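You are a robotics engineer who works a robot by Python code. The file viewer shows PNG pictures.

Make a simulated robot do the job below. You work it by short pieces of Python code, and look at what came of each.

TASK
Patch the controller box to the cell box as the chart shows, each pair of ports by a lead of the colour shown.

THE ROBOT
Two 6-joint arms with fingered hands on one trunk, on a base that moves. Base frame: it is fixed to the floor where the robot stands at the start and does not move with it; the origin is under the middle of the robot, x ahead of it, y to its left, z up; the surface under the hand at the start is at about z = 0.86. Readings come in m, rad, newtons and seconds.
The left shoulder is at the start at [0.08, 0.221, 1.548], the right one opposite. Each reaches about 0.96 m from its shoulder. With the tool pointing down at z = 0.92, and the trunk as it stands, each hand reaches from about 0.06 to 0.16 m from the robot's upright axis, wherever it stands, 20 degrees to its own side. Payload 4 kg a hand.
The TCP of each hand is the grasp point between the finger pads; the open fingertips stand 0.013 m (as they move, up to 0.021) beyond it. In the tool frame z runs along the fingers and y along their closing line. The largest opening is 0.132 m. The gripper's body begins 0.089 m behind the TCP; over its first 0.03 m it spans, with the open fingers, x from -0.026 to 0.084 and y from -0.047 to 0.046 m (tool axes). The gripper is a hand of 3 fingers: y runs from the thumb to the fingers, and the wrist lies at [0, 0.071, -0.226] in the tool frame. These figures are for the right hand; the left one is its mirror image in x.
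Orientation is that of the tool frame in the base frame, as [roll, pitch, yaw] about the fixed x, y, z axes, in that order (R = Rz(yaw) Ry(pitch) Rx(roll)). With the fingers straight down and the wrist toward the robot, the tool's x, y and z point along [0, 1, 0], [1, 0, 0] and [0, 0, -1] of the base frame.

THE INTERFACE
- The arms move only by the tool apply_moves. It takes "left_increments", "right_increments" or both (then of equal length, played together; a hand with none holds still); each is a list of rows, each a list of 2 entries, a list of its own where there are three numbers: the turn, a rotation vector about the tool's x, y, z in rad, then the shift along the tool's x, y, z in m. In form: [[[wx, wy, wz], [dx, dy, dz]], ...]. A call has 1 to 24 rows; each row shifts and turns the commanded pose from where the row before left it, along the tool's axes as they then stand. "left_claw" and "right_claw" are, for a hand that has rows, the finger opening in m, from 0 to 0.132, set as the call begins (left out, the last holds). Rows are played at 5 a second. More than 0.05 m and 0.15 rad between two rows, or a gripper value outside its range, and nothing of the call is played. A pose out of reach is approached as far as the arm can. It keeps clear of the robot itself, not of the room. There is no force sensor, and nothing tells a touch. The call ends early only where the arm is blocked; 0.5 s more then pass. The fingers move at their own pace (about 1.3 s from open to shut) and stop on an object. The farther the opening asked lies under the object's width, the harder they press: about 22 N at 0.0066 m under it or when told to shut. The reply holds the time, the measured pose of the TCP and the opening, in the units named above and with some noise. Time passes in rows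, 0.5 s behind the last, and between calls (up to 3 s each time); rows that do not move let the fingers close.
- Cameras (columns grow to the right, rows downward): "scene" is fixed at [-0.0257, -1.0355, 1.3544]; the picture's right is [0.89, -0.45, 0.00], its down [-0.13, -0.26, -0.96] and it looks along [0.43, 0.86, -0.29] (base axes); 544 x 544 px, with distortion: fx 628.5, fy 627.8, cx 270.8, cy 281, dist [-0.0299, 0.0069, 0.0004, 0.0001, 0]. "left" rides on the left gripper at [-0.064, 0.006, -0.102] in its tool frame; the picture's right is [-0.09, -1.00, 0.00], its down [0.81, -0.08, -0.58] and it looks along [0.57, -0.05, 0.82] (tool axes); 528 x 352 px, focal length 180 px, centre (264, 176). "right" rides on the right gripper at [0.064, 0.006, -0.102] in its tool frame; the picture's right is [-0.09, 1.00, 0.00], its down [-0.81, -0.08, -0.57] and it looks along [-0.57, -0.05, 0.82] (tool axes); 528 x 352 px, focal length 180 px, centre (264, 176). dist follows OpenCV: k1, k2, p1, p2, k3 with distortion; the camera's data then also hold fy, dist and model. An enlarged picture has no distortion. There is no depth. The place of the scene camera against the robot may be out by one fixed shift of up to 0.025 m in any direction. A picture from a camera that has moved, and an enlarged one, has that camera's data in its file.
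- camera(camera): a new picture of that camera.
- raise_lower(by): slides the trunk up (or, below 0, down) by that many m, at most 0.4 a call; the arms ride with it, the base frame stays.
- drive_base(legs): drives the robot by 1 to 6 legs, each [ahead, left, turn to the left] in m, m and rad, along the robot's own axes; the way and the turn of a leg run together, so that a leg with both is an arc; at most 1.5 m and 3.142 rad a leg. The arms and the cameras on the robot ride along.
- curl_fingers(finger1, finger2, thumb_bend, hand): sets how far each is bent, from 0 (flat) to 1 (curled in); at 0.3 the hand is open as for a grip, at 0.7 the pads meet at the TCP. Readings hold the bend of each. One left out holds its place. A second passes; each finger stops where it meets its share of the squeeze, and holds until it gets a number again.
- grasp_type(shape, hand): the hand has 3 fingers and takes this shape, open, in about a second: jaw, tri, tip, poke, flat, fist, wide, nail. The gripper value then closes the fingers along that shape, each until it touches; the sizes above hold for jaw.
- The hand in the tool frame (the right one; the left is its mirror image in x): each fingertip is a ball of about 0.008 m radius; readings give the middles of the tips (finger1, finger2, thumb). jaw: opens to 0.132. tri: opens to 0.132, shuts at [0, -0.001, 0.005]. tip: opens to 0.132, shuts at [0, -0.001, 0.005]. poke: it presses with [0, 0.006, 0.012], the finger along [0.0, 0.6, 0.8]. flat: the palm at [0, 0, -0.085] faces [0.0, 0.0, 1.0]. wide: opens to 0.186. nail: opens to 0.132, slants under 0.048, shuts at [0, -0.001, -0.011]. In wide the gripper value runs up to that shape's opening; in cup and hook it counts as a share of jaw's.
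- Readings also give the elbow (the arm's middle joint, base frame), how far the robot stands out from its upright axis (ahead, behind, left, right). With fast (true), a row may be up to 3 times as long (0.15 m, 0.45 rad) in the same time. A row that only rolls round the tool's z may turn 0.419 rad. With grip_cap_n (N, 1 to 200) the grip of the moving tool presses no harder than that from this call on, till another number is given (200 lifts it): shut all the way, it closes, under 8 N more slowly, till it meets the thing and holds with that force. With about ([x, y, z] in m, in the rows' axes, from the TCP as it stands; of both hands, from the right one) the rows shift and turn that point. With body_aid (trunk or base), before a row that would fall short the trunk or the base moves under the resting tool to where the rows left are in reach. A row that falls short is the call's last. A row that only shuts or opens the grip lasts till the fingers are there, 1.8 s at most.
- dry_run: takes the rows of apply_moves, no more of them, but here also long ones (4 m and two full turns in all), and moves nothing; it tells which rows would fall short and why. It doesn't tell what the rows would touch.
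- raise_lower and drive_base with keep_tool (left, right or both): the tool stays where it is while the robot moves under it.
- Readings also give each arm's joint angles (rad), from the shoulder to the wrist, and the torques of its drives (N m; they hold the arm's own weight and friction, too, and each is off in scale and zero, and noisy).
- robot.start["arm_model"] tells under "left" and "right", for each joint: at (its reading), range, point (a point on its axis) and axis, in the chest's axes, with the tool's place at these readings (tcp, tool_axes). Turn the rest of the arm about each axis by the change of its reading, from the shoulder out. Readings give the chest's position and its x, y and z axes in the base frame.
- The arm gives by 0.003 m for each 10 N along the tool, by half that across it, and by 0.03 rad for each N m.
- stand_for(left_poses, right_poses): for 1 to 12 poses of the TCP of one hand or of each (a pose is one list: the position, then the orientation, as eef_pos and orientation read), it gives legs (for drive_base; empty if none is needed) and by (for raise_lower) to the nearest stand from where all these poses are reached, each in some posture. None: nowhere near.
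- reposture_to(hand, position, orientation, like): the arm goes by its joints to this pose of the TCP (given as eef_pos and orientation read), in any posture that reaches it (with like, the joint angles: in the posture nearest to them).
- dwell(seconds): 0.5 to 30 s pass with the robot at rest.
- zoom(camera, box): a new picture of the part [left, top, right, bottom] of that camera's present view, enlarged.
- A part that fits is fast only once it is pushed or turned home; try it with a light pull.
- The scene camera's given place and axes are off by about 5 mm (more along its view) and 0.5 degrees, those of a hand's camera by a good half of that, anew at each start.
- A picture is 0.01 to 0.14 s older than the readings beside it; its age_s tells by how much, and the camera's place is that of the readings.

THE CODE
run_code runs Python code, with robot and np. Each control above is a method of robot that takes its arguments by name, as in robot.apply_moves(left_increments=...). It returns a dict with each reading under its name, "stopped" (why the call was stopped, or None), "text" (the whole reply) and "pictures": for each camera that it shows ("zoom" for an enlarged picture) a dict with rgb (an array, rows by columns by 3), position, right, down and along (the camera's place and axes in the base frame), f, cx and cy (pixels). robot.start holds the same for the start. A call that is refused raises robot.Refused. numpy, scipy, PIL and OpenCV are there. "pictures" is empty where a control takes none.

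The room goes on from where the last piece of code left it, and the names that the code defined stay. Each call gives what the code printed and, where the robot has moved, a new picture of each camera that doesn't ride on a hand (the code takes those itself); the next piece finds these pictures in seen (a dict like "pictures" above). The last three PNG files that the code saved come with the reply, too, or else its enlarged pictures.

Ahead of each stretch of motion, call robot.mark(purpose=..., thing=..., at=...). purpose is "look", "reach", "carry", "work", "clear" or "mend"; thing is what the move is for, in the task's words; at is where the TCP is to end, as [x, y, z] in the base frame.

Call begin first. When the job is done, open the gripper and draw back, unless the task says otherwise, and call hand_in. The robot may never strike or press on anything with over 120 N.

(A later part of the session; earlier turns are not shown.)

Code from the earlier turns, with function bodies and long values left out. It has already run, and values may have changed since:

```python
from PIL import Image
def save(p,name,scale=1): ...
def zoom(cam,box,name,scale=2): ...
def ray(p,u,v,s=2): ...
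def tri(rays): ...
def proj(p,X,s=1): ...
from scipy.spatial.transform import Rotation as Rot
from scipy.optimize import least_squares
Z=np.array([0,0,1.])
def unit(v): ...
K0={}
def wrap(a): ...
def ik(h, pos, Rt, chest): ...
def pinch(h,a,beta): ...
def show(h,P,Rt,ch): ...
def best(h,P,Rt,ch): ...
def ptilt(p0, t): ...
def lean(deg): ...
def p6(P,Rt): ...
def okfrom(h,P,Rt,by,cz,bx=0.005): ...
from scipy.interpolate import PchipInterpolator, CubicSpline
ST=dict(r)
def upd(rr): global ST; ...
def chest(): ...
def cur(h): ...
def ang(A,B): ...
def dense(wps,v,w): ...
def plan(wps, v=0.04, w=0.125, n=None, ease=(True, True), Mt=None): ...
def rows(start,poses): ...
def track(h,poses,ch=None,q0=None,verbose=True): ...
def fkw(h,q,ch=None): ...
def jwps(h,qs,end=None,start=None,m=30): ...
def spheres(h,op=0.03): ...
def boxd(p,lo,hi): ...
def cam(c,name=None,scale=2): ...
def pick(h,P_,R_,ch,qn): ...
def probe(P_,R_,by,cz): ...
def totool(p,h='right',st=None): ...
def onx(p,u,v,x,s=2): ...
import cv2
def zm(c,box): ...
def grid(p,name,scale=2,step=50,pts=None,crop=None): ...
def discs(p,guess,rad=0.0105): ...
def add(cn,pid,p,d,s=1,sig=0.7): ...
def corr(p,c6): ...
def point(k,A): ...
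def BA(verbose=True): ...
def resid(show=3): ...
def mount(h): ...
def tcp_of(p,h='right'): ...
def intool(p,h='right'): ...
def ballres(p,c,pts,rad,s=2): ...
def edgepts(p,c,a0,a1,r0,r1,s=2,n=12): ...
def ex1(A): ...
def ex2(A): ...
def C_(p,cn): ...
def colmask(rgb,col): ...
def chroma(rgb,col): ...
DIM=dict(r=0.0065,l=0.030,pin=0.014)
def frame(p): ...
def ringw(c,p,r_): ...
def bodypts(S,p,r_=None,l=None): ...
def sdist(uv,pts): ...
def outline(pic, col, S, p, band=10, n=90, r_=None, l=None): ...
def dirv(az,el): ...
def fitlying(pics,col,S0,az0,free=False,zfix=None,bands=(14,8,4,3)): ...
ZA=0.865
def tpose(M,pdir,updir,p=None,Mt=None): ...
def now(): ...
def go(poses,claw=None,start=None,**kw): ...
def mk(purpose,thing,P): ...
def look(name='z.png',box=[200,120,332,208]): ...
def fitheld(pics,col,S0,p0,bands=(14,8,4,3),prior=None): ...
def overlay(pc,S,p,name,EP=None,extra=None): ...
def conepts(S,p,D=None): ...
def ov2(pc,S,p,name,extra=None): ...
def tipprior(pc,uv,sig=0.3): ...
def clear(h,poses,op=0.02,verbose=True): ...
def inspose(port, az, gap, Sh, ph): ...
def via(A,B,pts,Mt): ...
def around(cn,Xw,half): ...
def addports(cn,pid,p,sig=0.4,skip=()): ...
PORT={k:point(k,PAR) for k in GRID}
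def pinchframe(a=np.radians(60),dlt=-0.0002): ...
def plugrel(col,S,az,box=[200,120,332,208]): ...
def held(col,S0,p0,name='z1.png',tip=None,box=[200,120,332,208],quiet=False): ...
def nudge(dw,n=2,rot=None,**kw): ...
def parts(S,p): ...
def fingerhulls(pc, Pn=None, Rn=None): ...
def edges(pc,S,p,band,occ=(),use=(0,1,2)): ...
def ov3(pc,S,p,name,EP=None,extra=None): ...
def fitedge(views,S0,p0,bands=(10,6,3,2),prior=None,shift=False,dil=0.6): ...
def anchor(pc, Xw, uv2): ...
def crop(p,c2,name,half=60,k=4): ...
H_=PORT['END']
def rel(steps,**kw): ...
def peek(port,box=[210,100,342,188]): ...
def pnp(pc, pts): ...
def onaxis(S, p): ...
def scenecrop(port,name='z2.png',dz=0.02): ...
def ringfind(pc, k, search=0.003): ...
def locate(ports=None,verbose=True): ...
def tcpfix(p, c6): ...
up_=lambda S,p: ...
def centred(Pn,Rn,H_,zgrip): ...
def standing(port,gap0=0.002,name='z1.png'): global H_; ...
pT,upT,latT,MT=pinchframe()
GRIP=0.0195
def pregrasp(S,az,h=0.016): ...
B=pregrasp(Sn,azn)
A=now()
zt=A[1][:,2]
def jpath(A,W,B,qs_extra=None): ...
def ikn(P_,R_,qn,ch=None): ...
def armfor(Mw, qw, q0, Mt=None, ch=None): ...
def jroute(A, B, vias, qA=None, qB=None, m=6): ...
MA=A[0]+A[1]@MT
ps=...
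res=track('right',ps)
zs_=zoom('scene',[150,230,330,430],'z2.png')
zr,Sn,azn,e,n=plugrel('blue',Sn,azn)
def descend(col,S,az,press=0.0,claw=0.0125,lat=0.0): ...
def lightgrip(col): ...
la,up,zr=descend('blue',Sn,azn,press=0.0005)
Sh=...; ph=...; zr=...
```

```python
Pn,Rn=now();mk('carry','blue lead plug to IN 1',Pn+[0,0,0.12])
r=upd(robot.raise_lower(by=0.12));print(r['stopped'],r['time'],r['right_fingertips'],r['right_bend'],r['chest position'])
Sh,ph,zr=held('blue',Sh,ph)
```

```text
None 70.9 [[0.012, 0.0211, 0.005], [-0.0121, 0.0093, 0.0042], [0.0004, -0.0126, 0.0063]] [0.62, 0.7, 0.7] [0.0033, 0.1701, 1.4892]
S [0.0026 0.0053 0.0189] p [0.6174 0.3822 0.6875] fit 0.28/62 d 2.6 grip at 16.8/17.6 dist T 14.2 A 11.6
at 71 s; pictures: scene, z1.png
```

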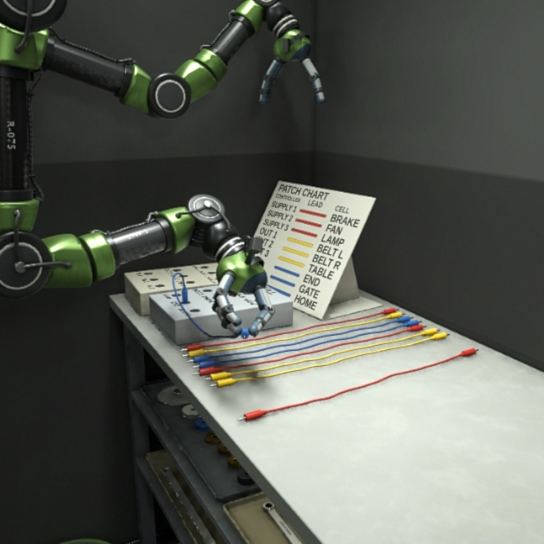

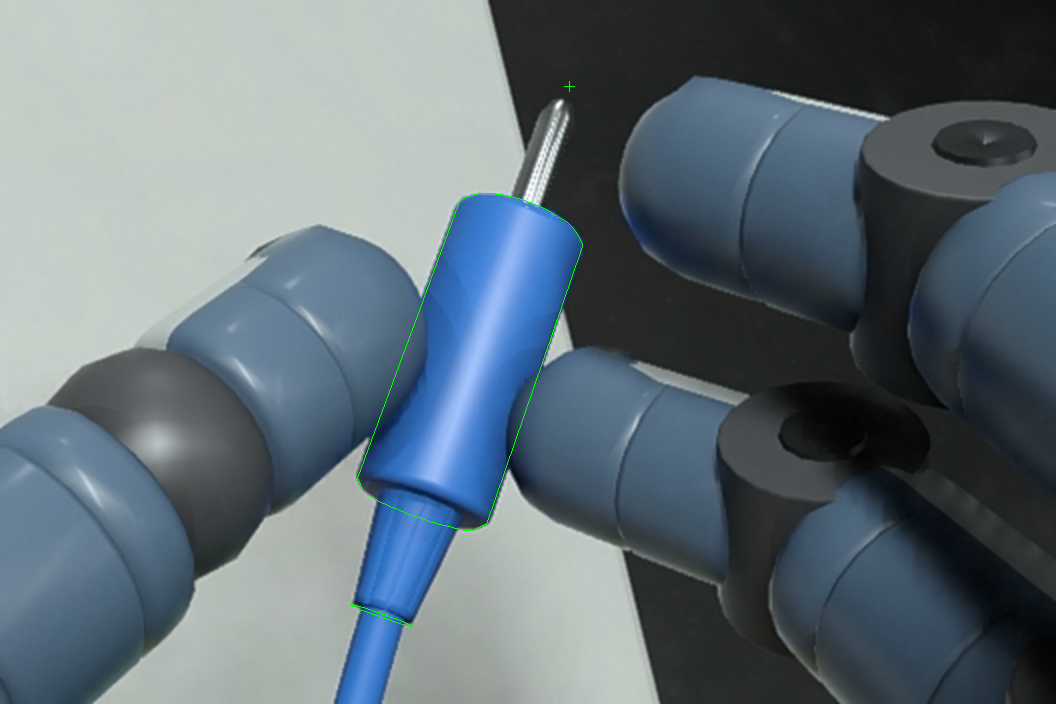

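```python
r=upd(robot.curl_fingers(finger2=0.77,thumb_bend=0.735,hand='right'));print(r['time'],r['right_fingertips'],r['right_bend'])
def held2(S0,p0,second='scene',bands=(8,5,3,2),names=('z1.png','z2.png'),shift=0.0006):
    zr=zm('right',[200,110,332,198]);Pn,Rn=tcp_of(zr);rc=C_(zr,'right');V=[(rc,fingerhulls(rc,Pn,Rn),1)]
    if second:
        z2_=around(second,Pn,45.5 if second=='scene' else 44);sc=C_(z2_,second);V.append((sc,fingerhulls(sc,Pn,Rn),1))
    S2,p2,EP,e,sh,pp=fitedge(V,Pn+Rn@S0,Rn@p0,bands=bands,shift=shift)
    for i,nm in enumerate(names[:len(V)]): ov3(pp[i],S2,p2,nm,EP[i])
    S,p=Rn.T@(S2-Pn),Rn.T@p2;print('S',S,'p',p,'tilt to tool z %.1f'%np.degrees(np.arccos(p[2])),'fit %.2f'%e,sh,[[len(a) for j,a in ep] for ep in EP]);return S,p
Sh,ph,zr=held('blue',Sh,unit([0.56,0.36,0.74]))
Sh,ph=held2(Sh,ph)
```

```text
71.8 [[0.012, 0.0211, 0.005], [-0.0123, 0.0108, 0.0043], [-0.0003, -0.0091, 0.0036]] [0.62, 0.69, 0.7]
S [0.0027 0.0065 0.0202] p [0.7064 0.3394 0.6211] fit 0.56/55 d 6.0 grip at 17.8/19.0 dist T 14.6 A 11.6
S [0.0051 0.0064 0.0158] p [0.6999 0.335  0.6309] tilt to tool z 50.9 fit 0.28 [ 0.     -0.     -1.3174 -0.7797 23.976  -0.3803] [[39, 17, 25], [54, 0, 0]]
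at 72 s; pictures: scene, z1.png, z2.png
```

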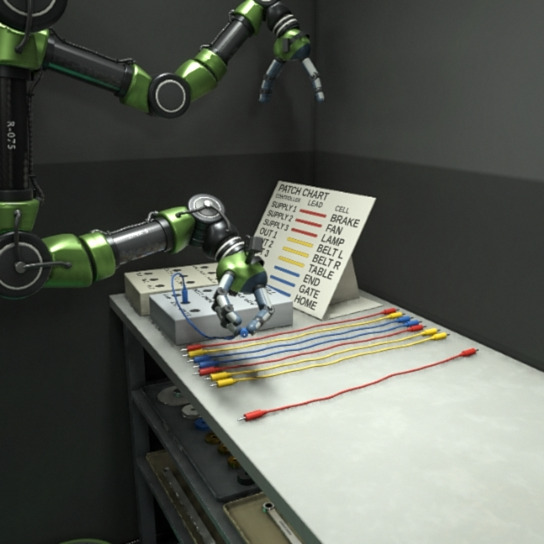

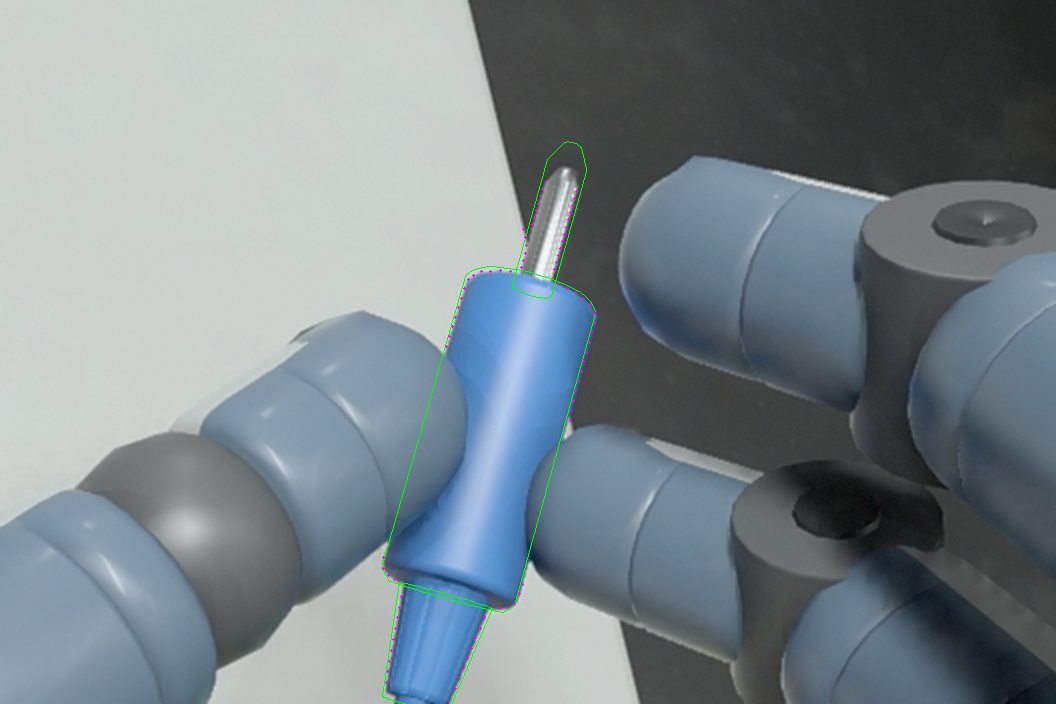

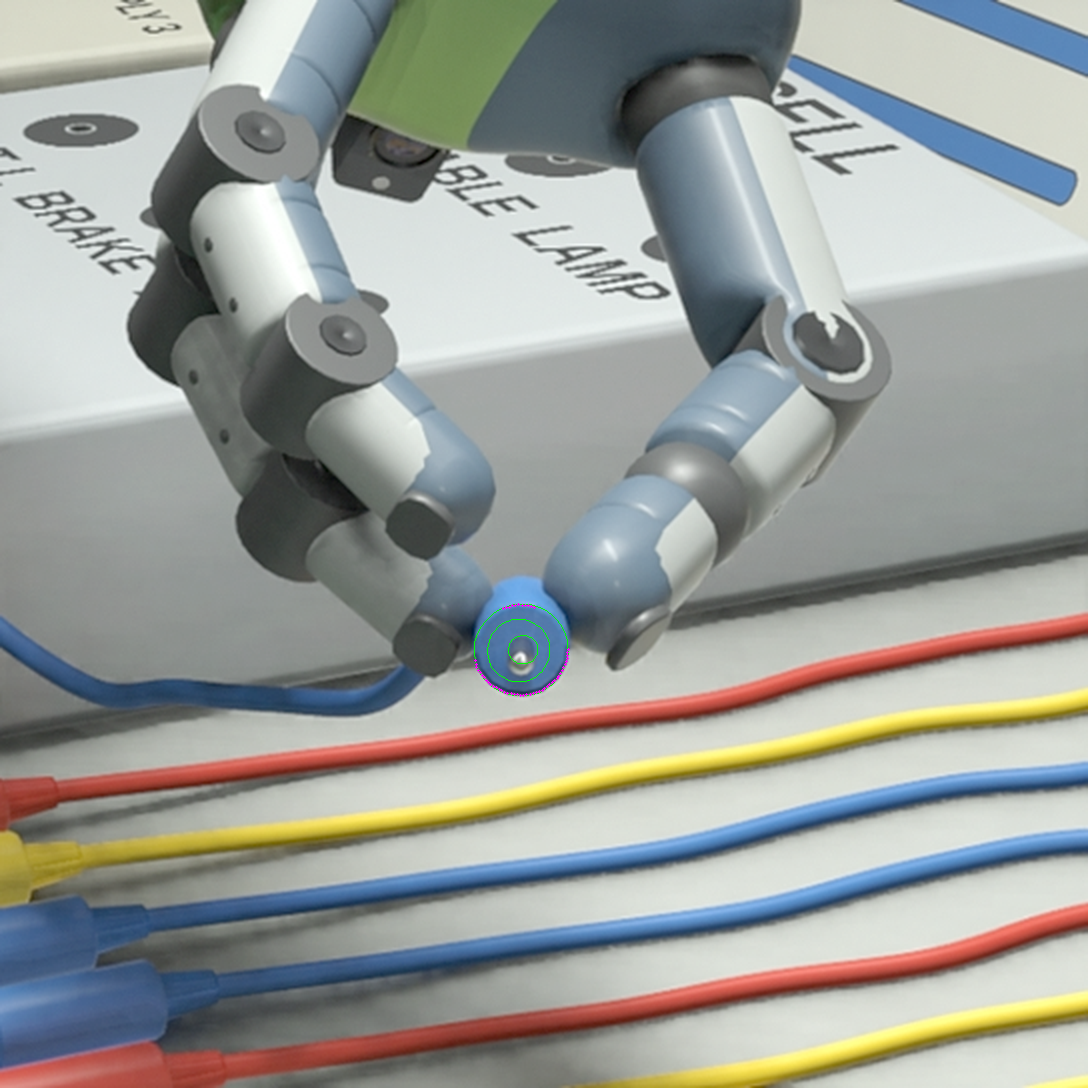

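```python
def rob(r_,c): return np.sign(r_)*np.sqrt(2*c*(np.sqrt(c*c+r_*r_)-c)+1e-18)
def fitedge(views,S0,p0,bands=(10,6,3,2),prior=None,shift=False,dil=0.5):
    a,b=frame(p0);nv=len(views);x=np.r_[S0,0,0,np.zeros(3*nv)];g=lambda x:(x[:3],unit(p0+a*x[3]+b*x[4]))
    def pcs(x):
        out=[]
        for i,(pc,occ,w) in enumerate(views):
            q=dict(pc);q['cx']=pc['cx']+x[5+3*i];q['cy']=pc['cy']+x[6+3*i];out.append(q)
        return out
    for pc,_,_ in views: pc['_log']=cv2.GaussianBlur((pc['rgb'].astype(np.float32)+4)**0.75/3,(0,0),0.7)
    mpp=[np.linalg.norm(S0-pc['position'])/pc['f'] for pc,_,_ in views]
    for band in bands:
        EP=[edges(pc,*g(x),band if i==0 else max(2,band*0.6),occ) for i,(pc,(_,occ,w)) in enumerate(zip(pcs(x),views))]
        def f(y):
            pr=parts(*g(y));res=[]
            for i,(pc,ep,(_,_,w)) in enumerate(zip(pcs(y),EP,views)):
                res+=[w*rob(sdist(proj(pc,pr[j]),e)-y[7+3*i],max(0.4,band/6)) for j,e in ep if len(e)]
                res.append(y[5+3*i:7+3*i]*mpp[i]/(shift if (shift and i) else 1e-5));res.append([y[7+3*i]/dil*2])
            if prior: res.append(prior(*g(y)))
            return np.concatenate(res)
        s_=least_squares(f,x,x_scale=[1e-3]*3+[0.05]*2+[1]*(3*nv));x=s_.x
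    return (*g(x),EP,np.median(np.abs(s_.fun)),x[5:],pcs(x))
Pn,Rn=now();cam_s=C_(zs_,'scene')['position'];los=unit(cam_s-Pn);pw=unit(los-0.137*unit(Z-los*(Z@los)));print(Rn.T@pw)
Sh,ph=held2(np.array([0.002,0.0065,0.0205]),Rn.T@pw,bands=(6,4,3,2))
A=now();B=inspose('IN 1',-50,0.016,Sh,ph);print(show('right',*B,chest()),B[0]+B[1]@K0['right']['w'])
ps=plan(jroute(A,B,[((0.35,-0.05,1.06),0.25),((0.30,0.18,1.08),0.6),((0.33,0.40,1.03),0.9),((0.37,0.455,0.99),0.98)]),Mt=MT,v=0.035,w=0.1)
res=track('right',ps);clear('right',ps);print(np.round([x_[0] for x_ in res if x_],2)[::3]);print(np.round([R_@ph for _,R_ in ps],2)[::3])
print(robot.dry_run(right_increments=rows(A,ps)[:24])['text'])
```

```text
[0.598  0.3162 0.7365]
S [0.002  0.006  0.0204] p [0.5992 0.3138 0.7366] tilt to tool z 42.6 fit 0.54 [ 0.0004  0.0002 -0.186   1.0038  2.9017  0.0367] [[36, 18, 35], [45, 0, 0]]
[-0.71  0.32  1.26  1.09 -0.89  2.59] m=0.41 | [-0.71  0.32  1.26 -2.06  0.89 -0.55] m=0.81 [0.4549 0.2744 1.1105]
armfor misses by [ 0.0082  0.0004 -0.013 ]
armfor misses by [ 0.0129  0.0017 -0.0207]
armfor misses by [ 0.0167  0.0037 -0.0272]
armfor misses by [ 0.0192  0.0062 -0.032 ]
armfor misses by [ 0.0205  0.0088 -0.0349]
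armfor misses by [ 0.0205  0.0112 -0.0357]
armfor misses by [ 0.0191  0.0127 -0.0341]
armfor misses by [ 0.0166  0.0131 -0.0302]
armfor misses by [ 0.0131  0.0119 -0.0241]
armfor misses by [ 0.0086  0.0088 -0.016 ]
armfor misses by [ 0.0031  0.0035 -0.0057]
right 29 rows; far: [] min margin -0.06 max step 0.18 end q [-0.71  0.32  0.    1.26  1.09 -0.89  2.59]
right clear {'table': (0.082, 28, 0), 'back': (0.394, 28, 8), 'left': (0.035, 28, 2), 'cell': (0.103, 28, 8), 'ctrl': (0.022, 28, 0), 'chart': (0.208, 28, 8)}
[[-0.21 -0.23  0.    1.98 -0.87 -1.45  2.94]
 [-0.28 -0.34  0.    2.24 -0.71 -1.4   2.91]
 [-0.36 -0.44  0.    2.45 -0.52 -1.35  2.87]
 [-0.46 -0.48  0.    2.57 -0.3  -1.35  2.83]
 [-0.56 -0.49  0.    2.62 -0.08 -1.32  2.8 ]
 [-0.63 -0.47  0.    2.61  0.15 -1.24  2.77]
 [-0.69 -0.39  0.    2.49  0.41 -1.09  2.71]
 [-0.73 -0.19  0.    2.2   0.67 -1.01  2.67]
 [-0.75  0.05  0.    1.8   0.92 -0.94  2.62]
 [-0.72  0.29  0.    1.32  1.07 -0.9   2.59]]
[[-0.39 -0.9   0.19]
 [-0.24 -0.97 -0.01]
 [-0.03 -0.98 -0.21]
 [ 0.18 -0.91 -0.39]
 [ 0.36 -0.76 -0.54]
 [ 0.49 -0.55 -0.67]
 [ 0.55 -0.29 -0.78]
 [ 0.46 -0.08 -0.88]
 [ 0.26  0.04 -0.96]
 [ 0.03  0.01 -1.  ]]
right hand would fall short: row 10, 11, 12, 13 (row 10: joint 3 at its end (1 is at the shoulder); short by 0.009 m and 0.035 rad; another posture of the arm reaches the last pose; with body_aid the robot looks for a place from which the rows are in reach)
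right fingertips at the last pose, as now bent (base frame): [[0.337, 0.359, 1.023], [0.319, 0.371, 1.036], [0.337, 0.385, 1.042]]
at 72 s; pictures: scene, z1.png, z2.png
```

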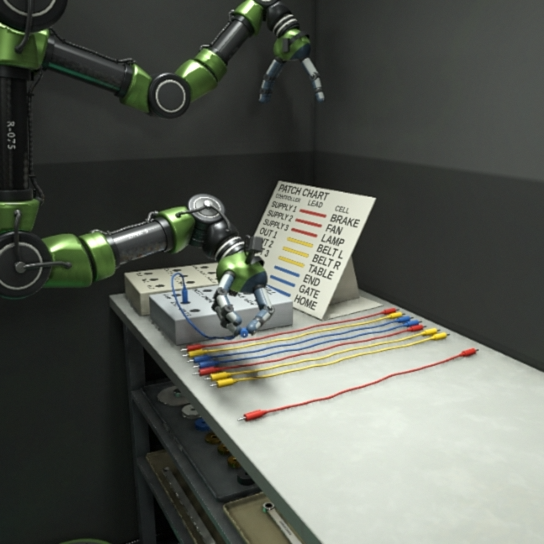

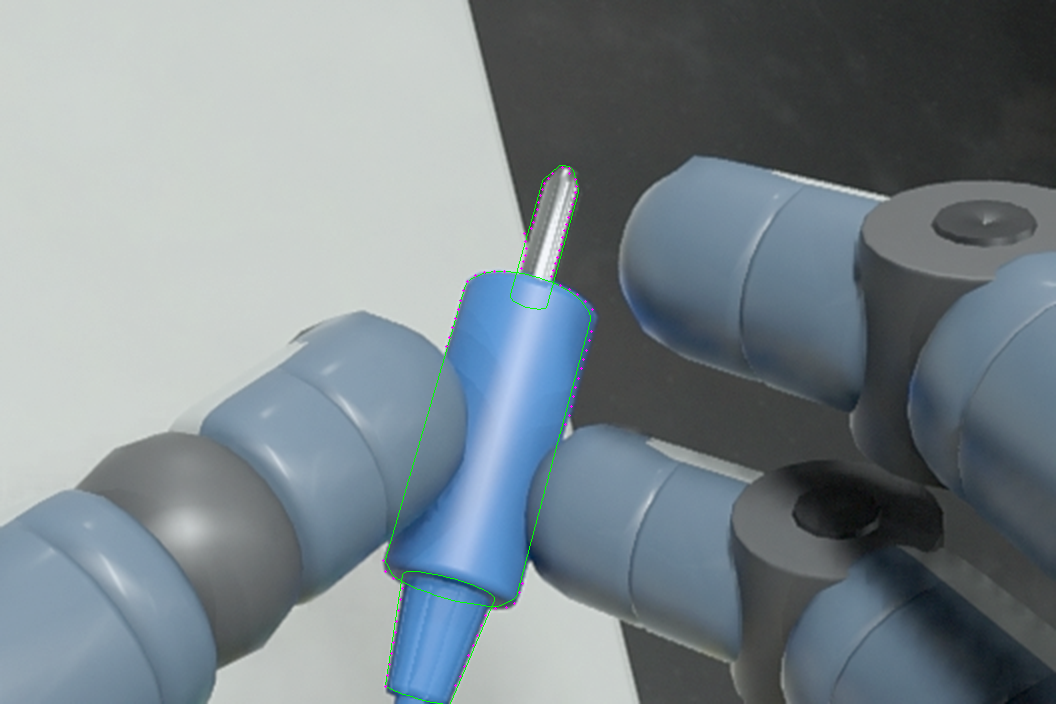

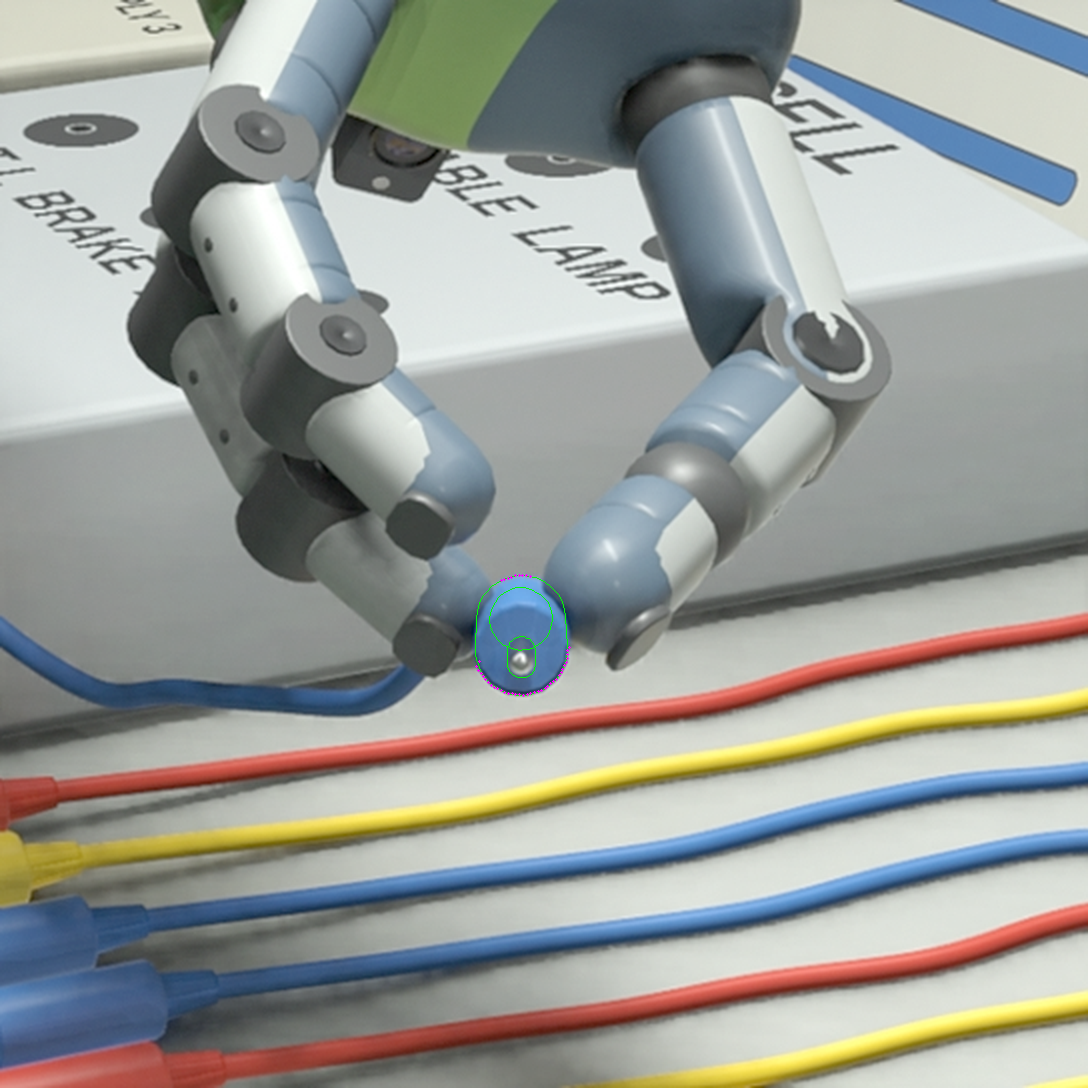

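```python
def check(ps,A,show_=True):
    res=track('right',ps);clear('right',ps)
    # the dry run takes 24 rows: thin the path if it is longer
    idx=np.unique(np.round(np.linspace(0,len(ps)-1,min(24,len(ps)))).astype(int))
    t=robot.dry_run(right_increments=rows(A,[ps[i] for i in idx]))['text'].split('\n')[0];print(t[:300]);return 'every row' in t
ps=plan(jroute(A,B,[((0.39,-0.05,1.05),0.22),((0.38,0.18,1.075),0.55),((0.345,0.39,1.03),0.88),((0.368,0.452,0.985),0.98)]),Mt=MT,v=0.04,w=0.12)
if check(ps,A):
    mk('carry','blue lead plug to IN 1',B[0]);go(ps);print(ST['right_fingertips'],ST['right_bend'])
    zr=zm('right',[200,100,332,188]);save(zr,'z1.png',2)
    zs_=around('scene',PORT['IN 1']+[0,0,0.03],45.5);save(zs_,'z2.png',2)
    zl_=around('left',PORT['IN 1']+[0,0,0.02],44);save(zl_,'z3.png',2)
```

```text
right 24 rows; far: [] min margin 0.07 max step 0.21 end q [-0.71  0.32  0.    1.26  1.09 -0.89  2.59]
right clear {'table': (0.082, 23, 0), 'back': (0.394, 23, 8), 'left': (0.035, 23, 2), 'cell': (0.103, 23, 8), 'ctrl': (0.022, 23, 0), 'chart': (0.208, 23, 8)}
every row is in reach
t 77.2 err [ 0.7381  0.3145 -0.0807] mm [ 0.0012  0.0012 -0.0005] w 0.0168 cz 1.4895
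[[0.012, 0.0211, 0.005], [-0.0123, 0.0108, 0.0043], [-0.0001, -0.0083, 0.0039]] [0.62, 0.69, 0.71]
at 77 s; pictures: scene, z1.png, z2.png, z3.png
```

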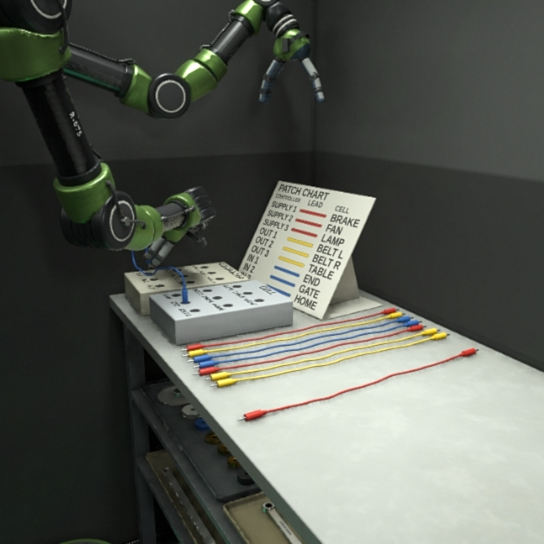

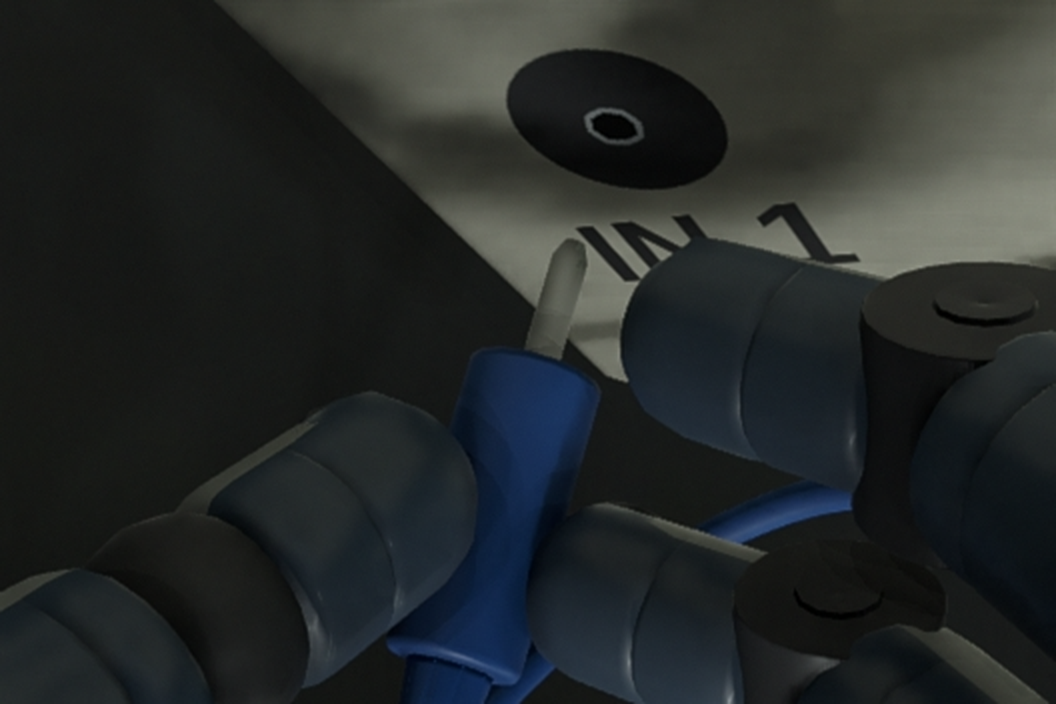

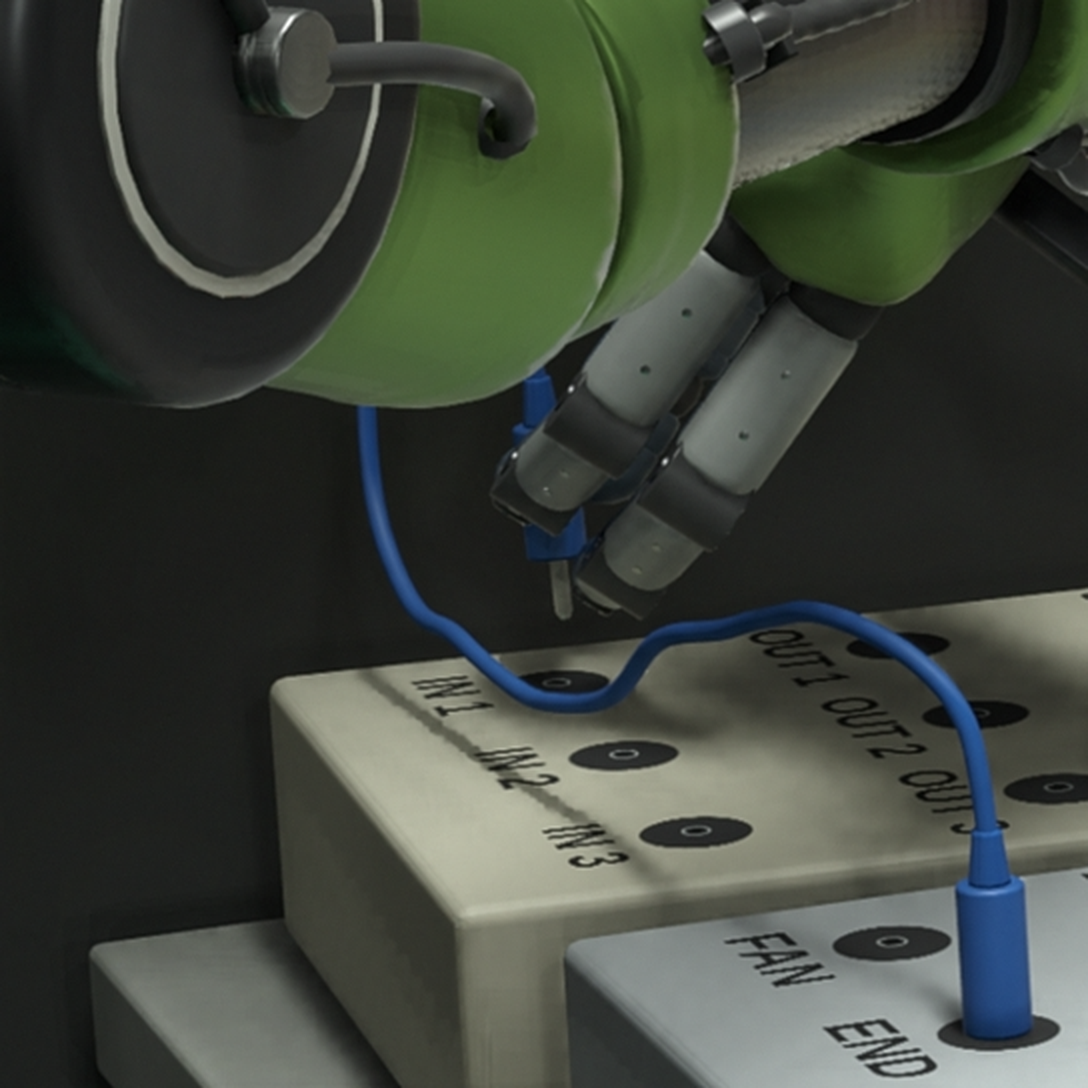

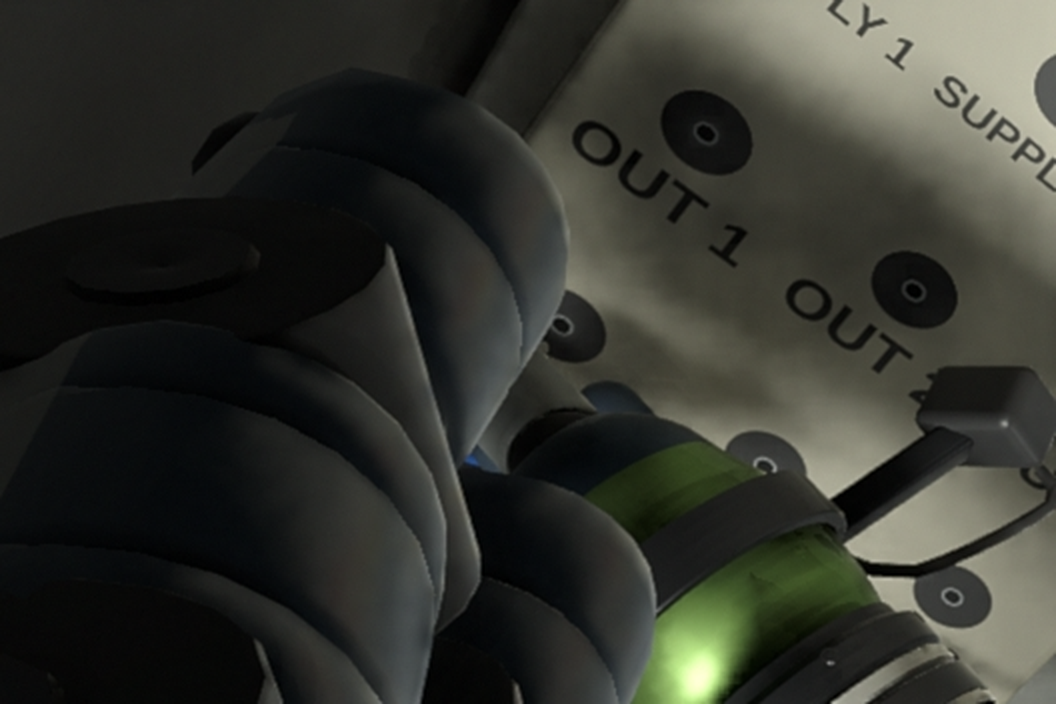

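```python
def hover(port,zr,z2_,cn,tipR=None,tip2=None,holeR=None,hole2=None,bands=(8,5,3,2)):
    global H_,Sh,ph
    H_=PORT[port];r0=C_(zr,'right');s0=C_(z2_,cn)
    if holeR is None: holeR=ringfind(r0,port,0.004)[0]
    if hole2 is None: hole2=ringfind(s0,port,0.004)[0]
    rc=anchor(r0,H_,holeR);sc=anchor(s0,H_,hole2)
    Pn,Rn=tcp_of(zr);Pn=Pn+rc['position']-r0['position'];S0,p0=Pn+Rn@Sh,Rn@ph;prior=None
    if tipR is not None and tip2 is not None:
        tw,er=tri([ray(rc,*tipR),ray(sc,*tip2)]);print('tip by eye',(tw-H_)*1e3,er)
        M0=S0-0.019*p0;p0=unit(tw-M0);S0=tw-p0*DIM['pin'];prior=lambda S,p:(S+p*DIM['pin']-tw)/0.0002
    S2,p2,EP,e,sh,pp=fitedge([(rc,fingerhulls(rc,Pn,Rn),1),(sc,fingerhulls(sc,Pn,Rn),1)],S0,p0,bands=bands,prior=prior)
    Sh,ph=Rn.T@(S2-Pn),Rn.T@p2;tip=S2+p2*DIM['pin']-H_
    print('holes',holeR,hole2,'tip',tip*1e3,'p',p2,'tool',Sh,ph,'fit %.2f'%e,[[len(a) for j,a in ep] for ep in EP])
    ov3(pp[0],S2,p2,'z1.png',EP[0],extra=H_);ov3(pp[1],S2,p2,'z2.png',EP[1],extra=H_)
    c=proj(pp[1],S2,2);w=150 if cn=='scene' else 110;Image.open('z2.png').crop((int(c[0]-w),int(c[1]-w*1.2),int(c[0]+w),int(c[1]+w*1.2))).resize((750,900),Image.BICUBIC).save('z2.png')
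    return tip,p2
tip,p2=hover('IN 1',zr,zs_,'scene',(572,239),(564,620))
```

```text
tip by eye [ 2.4472 -0.7896 14.1758] [np.float64(0.0003506060080549062), np.float64(0.0003506060080550683)]
holes [615.6856 123.662 ] [554.6562 683.9707] tip [ 2.5179 -1.1591 14.3841] p [ 0.0369 -0.0392 -0.9985] tool [0.0029 0.0067 0.0197] [0.637  0.3261 0.6985] fit 0.49 [[34, 3, 37], [19, 18, 34]]
at 77 s; pictures: z1.png, z2.png
```

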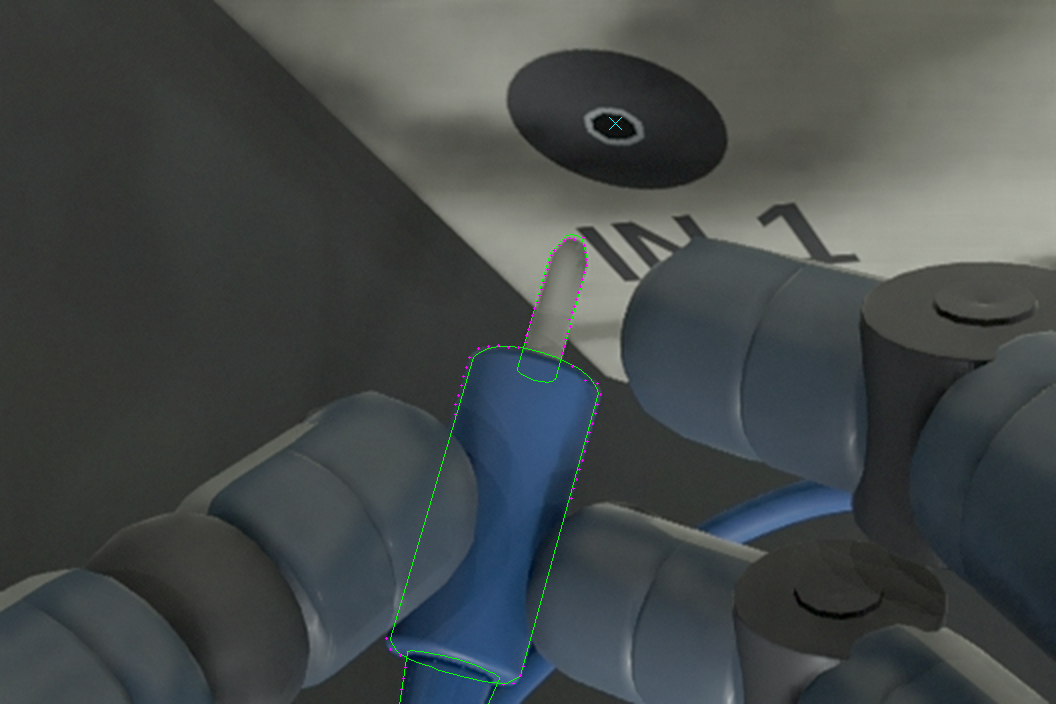

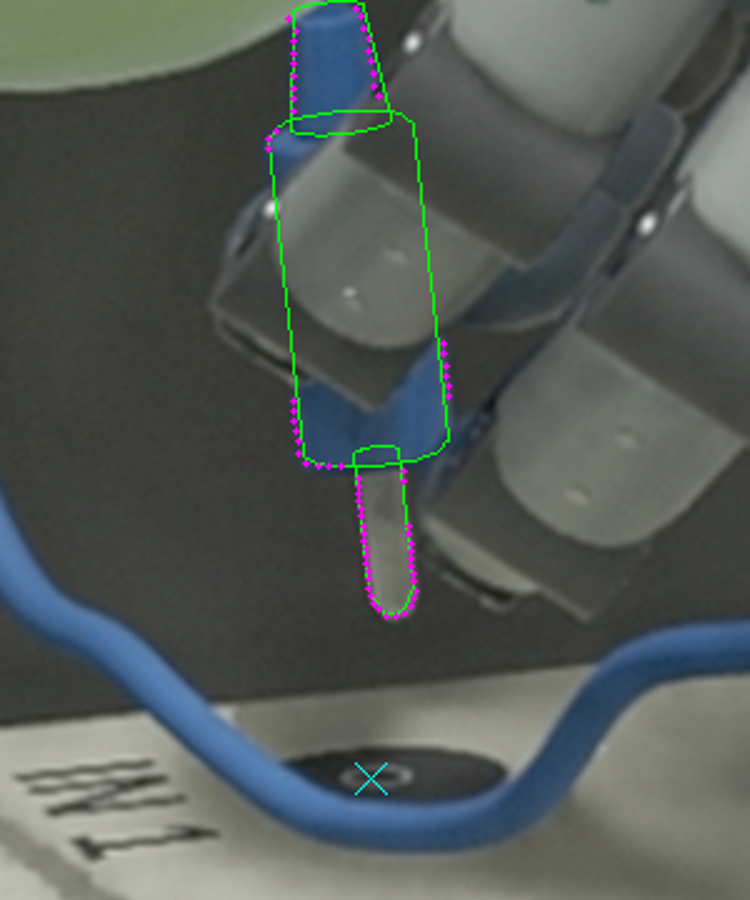

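```python
DIM['pr']=0.0017
def parts(S,p):
    pin=np.vstack([ringw(S,p,DIM['pr']),ringw(S+p*(DIM['pin']-0.0022),p,DIM['pr']),ringw(S+p*(DIM['pin']-0.0003),p,0.0008)])
    return [bodypts(S,p,0.0062),conepts(S,p),pin]
tip,p2=hover('IN 1',zr,zs_,'scene',(572,239),(564,620),(614,126),(557,683))
def enter(tip,p2,depth=0.009):
    Pn,Rn=now();tt=Sh+ph*DIM['pin'];T0=Pn+Rn@tt;Hh=T0-tip
    rv=np.cross(p2,-Z);sl=lambda u:Rot.from_rotvec(rv*u).as_matrix()@Rn
    zs=[];z=tip[2]
    while z>0.0075: z-=max(0.004,min(0.012,(z-0.003)*0.55));zs.append(z)
    n=max(len(zs),1)
    while z>-depth+0.0005: z=max(z-0.003,-depth);zs.append(z)
    ps=[]
    for i,z in enumerate(zs):
        u=min(1,(i+1)/n);R_=sl(u);ps.append((Hh+np.r_[tip[:2]*(1-u),z]-R_@tt,R_))
    go(ps,start=(Pn,Rn));print(ST['right_fingertips'],ST['right_joint torques'])
Pn,Rn=now();mk('work','blue lead plug into IN 1',Pn-tip+[0,0,-0.009]);print(ST['right_joint torques'])
r=upd(robot.curl_fingers(finger1=0.72,hand='right'))
enter(tip,p2,0.0095)
zs_=scenecrop('IN 1');zr=zm('right',[200,110,332,198]);save(zr,'z1.png',2)
```

```text
tip by eye [ 2.0599 -0.5633 13.8213] [np.float64(0.0002006200035967174), np.float64(0.0002006200035968105)]
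holes (614, 126) (557, 683) tip [ 2.1003 -0.9384 14.0517] p [ 0.0371 -0.0438 -0.9983] tool [0.0025 0.0066 0.0202] [0.6382 0.3296 0.6957] fit 0.34 [[36, 3, 37], [24, 18, 39]]
[1.31, 14.92, -1.18, 7.79, 0.62, 0.5, 0.14]
t 80.1 err [0.8928 0.2475 3.4182] mm [-0.0012  0.0005 -0.0004] w 0.0091 cz 1.4895
[[0.0118, 0.0146, 0.0052], [-0.0123, 0.0112, 0.0043], [-0.0001, -0.008, 0.002]] [1.44, 13.54, -1.13, 6.7, 0.33, 0.38, -0.04]
at 80 s; pictures: scene, z2.png, z1.png
```

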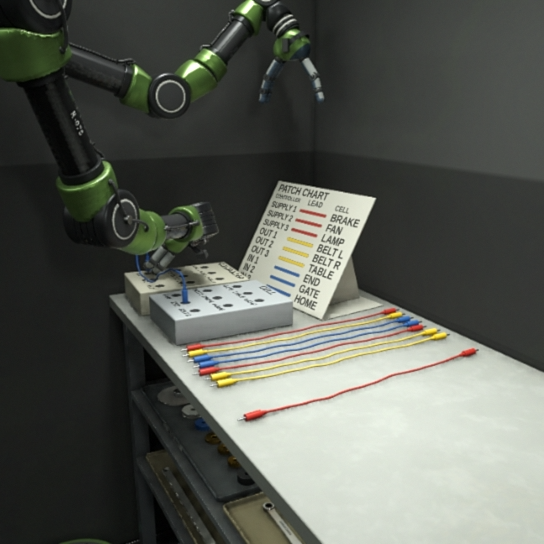

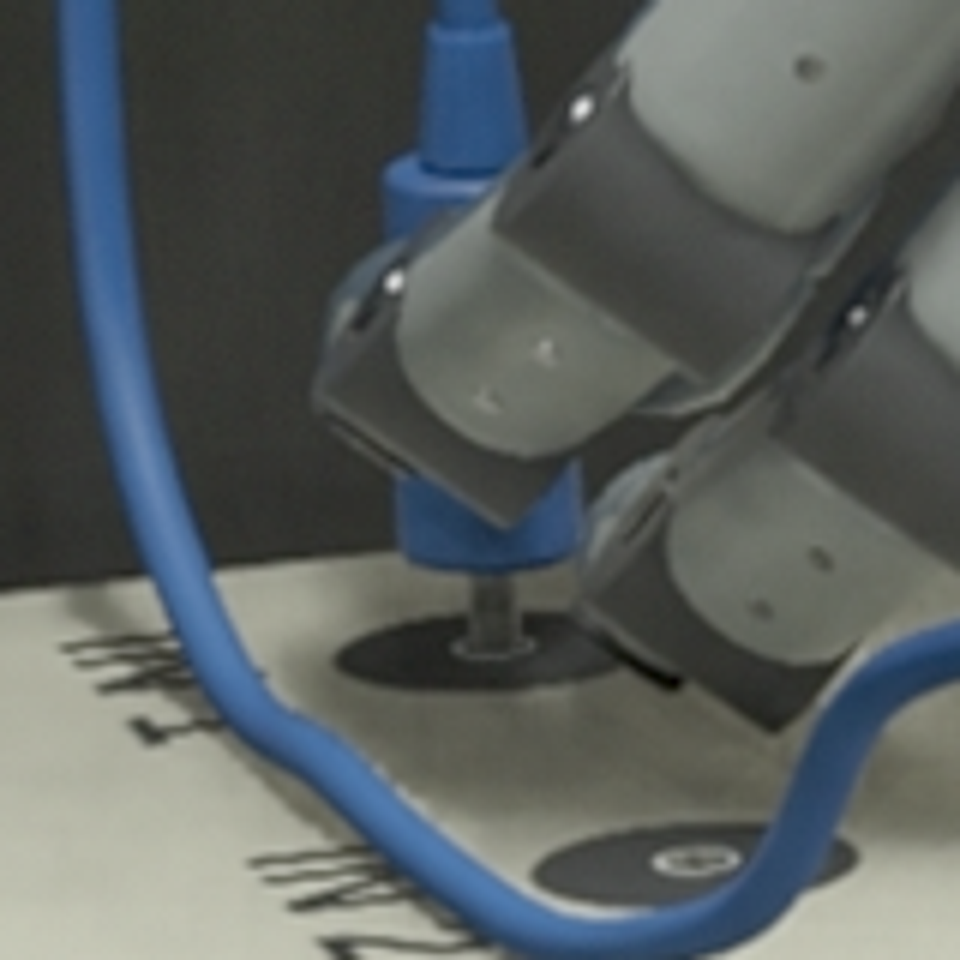

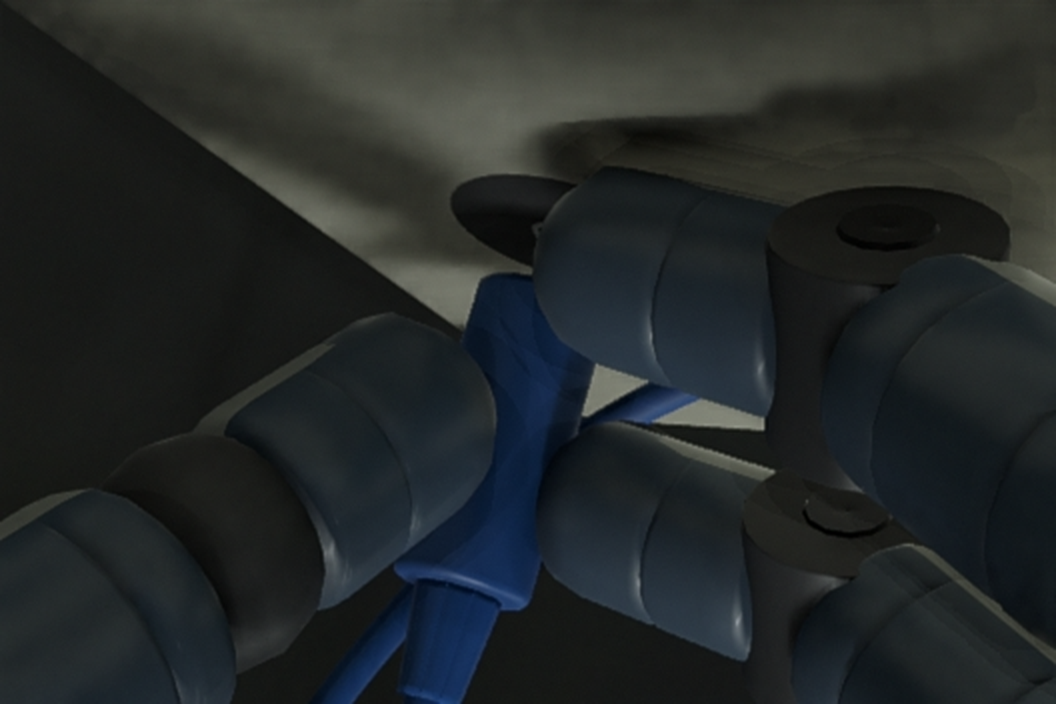

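```python
Tc=np.array([0,-0.0098,0.0037]);Ac=np.array([-0.0117,0.0108,0.0038]);Mc=Ac+(Tc-Ac)*0.475
cc=unit(Ac-Tc);zz=unit(Z-cc*(Z@cc));pC=np.cos(np.radians(29))*zz+np.sin(np.radians(29))*np.cross(cc,zz)
ZG=0.023
def pushpose(port,gap,Rn):
    u=Rn@cc;u=unit([u[0],u[1],0])
    R_=np.stack([-Z,u,np.cross(-Z,u)],1)@np.stack([pC,cc,np.cross(pC,cc)],1).T
    return PORT[port]+[0,0,gap+ZG]-R_@Mc,R_
def regrip(port,gap,unload=0.0015):
    c6,zw=locate();Pn,Rn=tcpfix(zw,c6);B=pushpose(port,gap,Rn)
    print('shift',(B[0]+B[1]@Mc-Pn-Rn@Mc)*1e3,'turn %.1f'%np.degrees(ang(Rn,B[1])))
    B=(B[0]+[0,0,unload],B[1])
    ps=[(Pn,Rn)]+plan([(Pn,Rn),B],Mt=Mc,v=0.006,w=0.1)
    go(ps,start=(Pn,Rn),claw=0.016,grip_cap_n=200)
    return offs(port,gap)
def offs(port,gap):
    S2,p2,Pn,Rn=standing(port,gap);gap=S2[2]-PORT[port][2]
    dv=PORT[port]+[0,0,gap+ZG]-(Pn+Rn@Mc);u=Rn@cc;n=unit(np.cross(u,Z))
    print('left over: along pinch %.1f across %.1f up %.1f'%(dv@u*1e3,dv@n*1e3,dv[2]*1e3));return gap,dv
gap,dv=regrip('IN 1',0.0068);zs_=scenecrop('IN 1')
```

```text
ports ['IN 2'] [ 0.0006 -0.0016 -0.0007  0.0004  0.0002 -0.0002] res 0.2
shift [-5.4123  2.7529  3.2566] turn 17.0
t 83.3 err [-1.9179 -0.609  -0.8329] mm [ 0.0001  0.0008 -0.0035] w 0.0118 cz 1.4895
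ports ['IN 2', 'OUT 1'] [-0.0004 -0.0015  0.0007  0.0002 -0.0007  0.0009] res 0.4
gap [-0.2941 -0.3111  7.6678] [ 0.0238  0.0205 -0.9995] fit 0.46 [34, 16, 5] tips z [np.float64(16.4), np.float64(28.1), np.float64(29.0)]
left over: along pinch -0.8 across -0.7 up 1.9
at 83 s; pictures: scene, z1.png, z2.png
```

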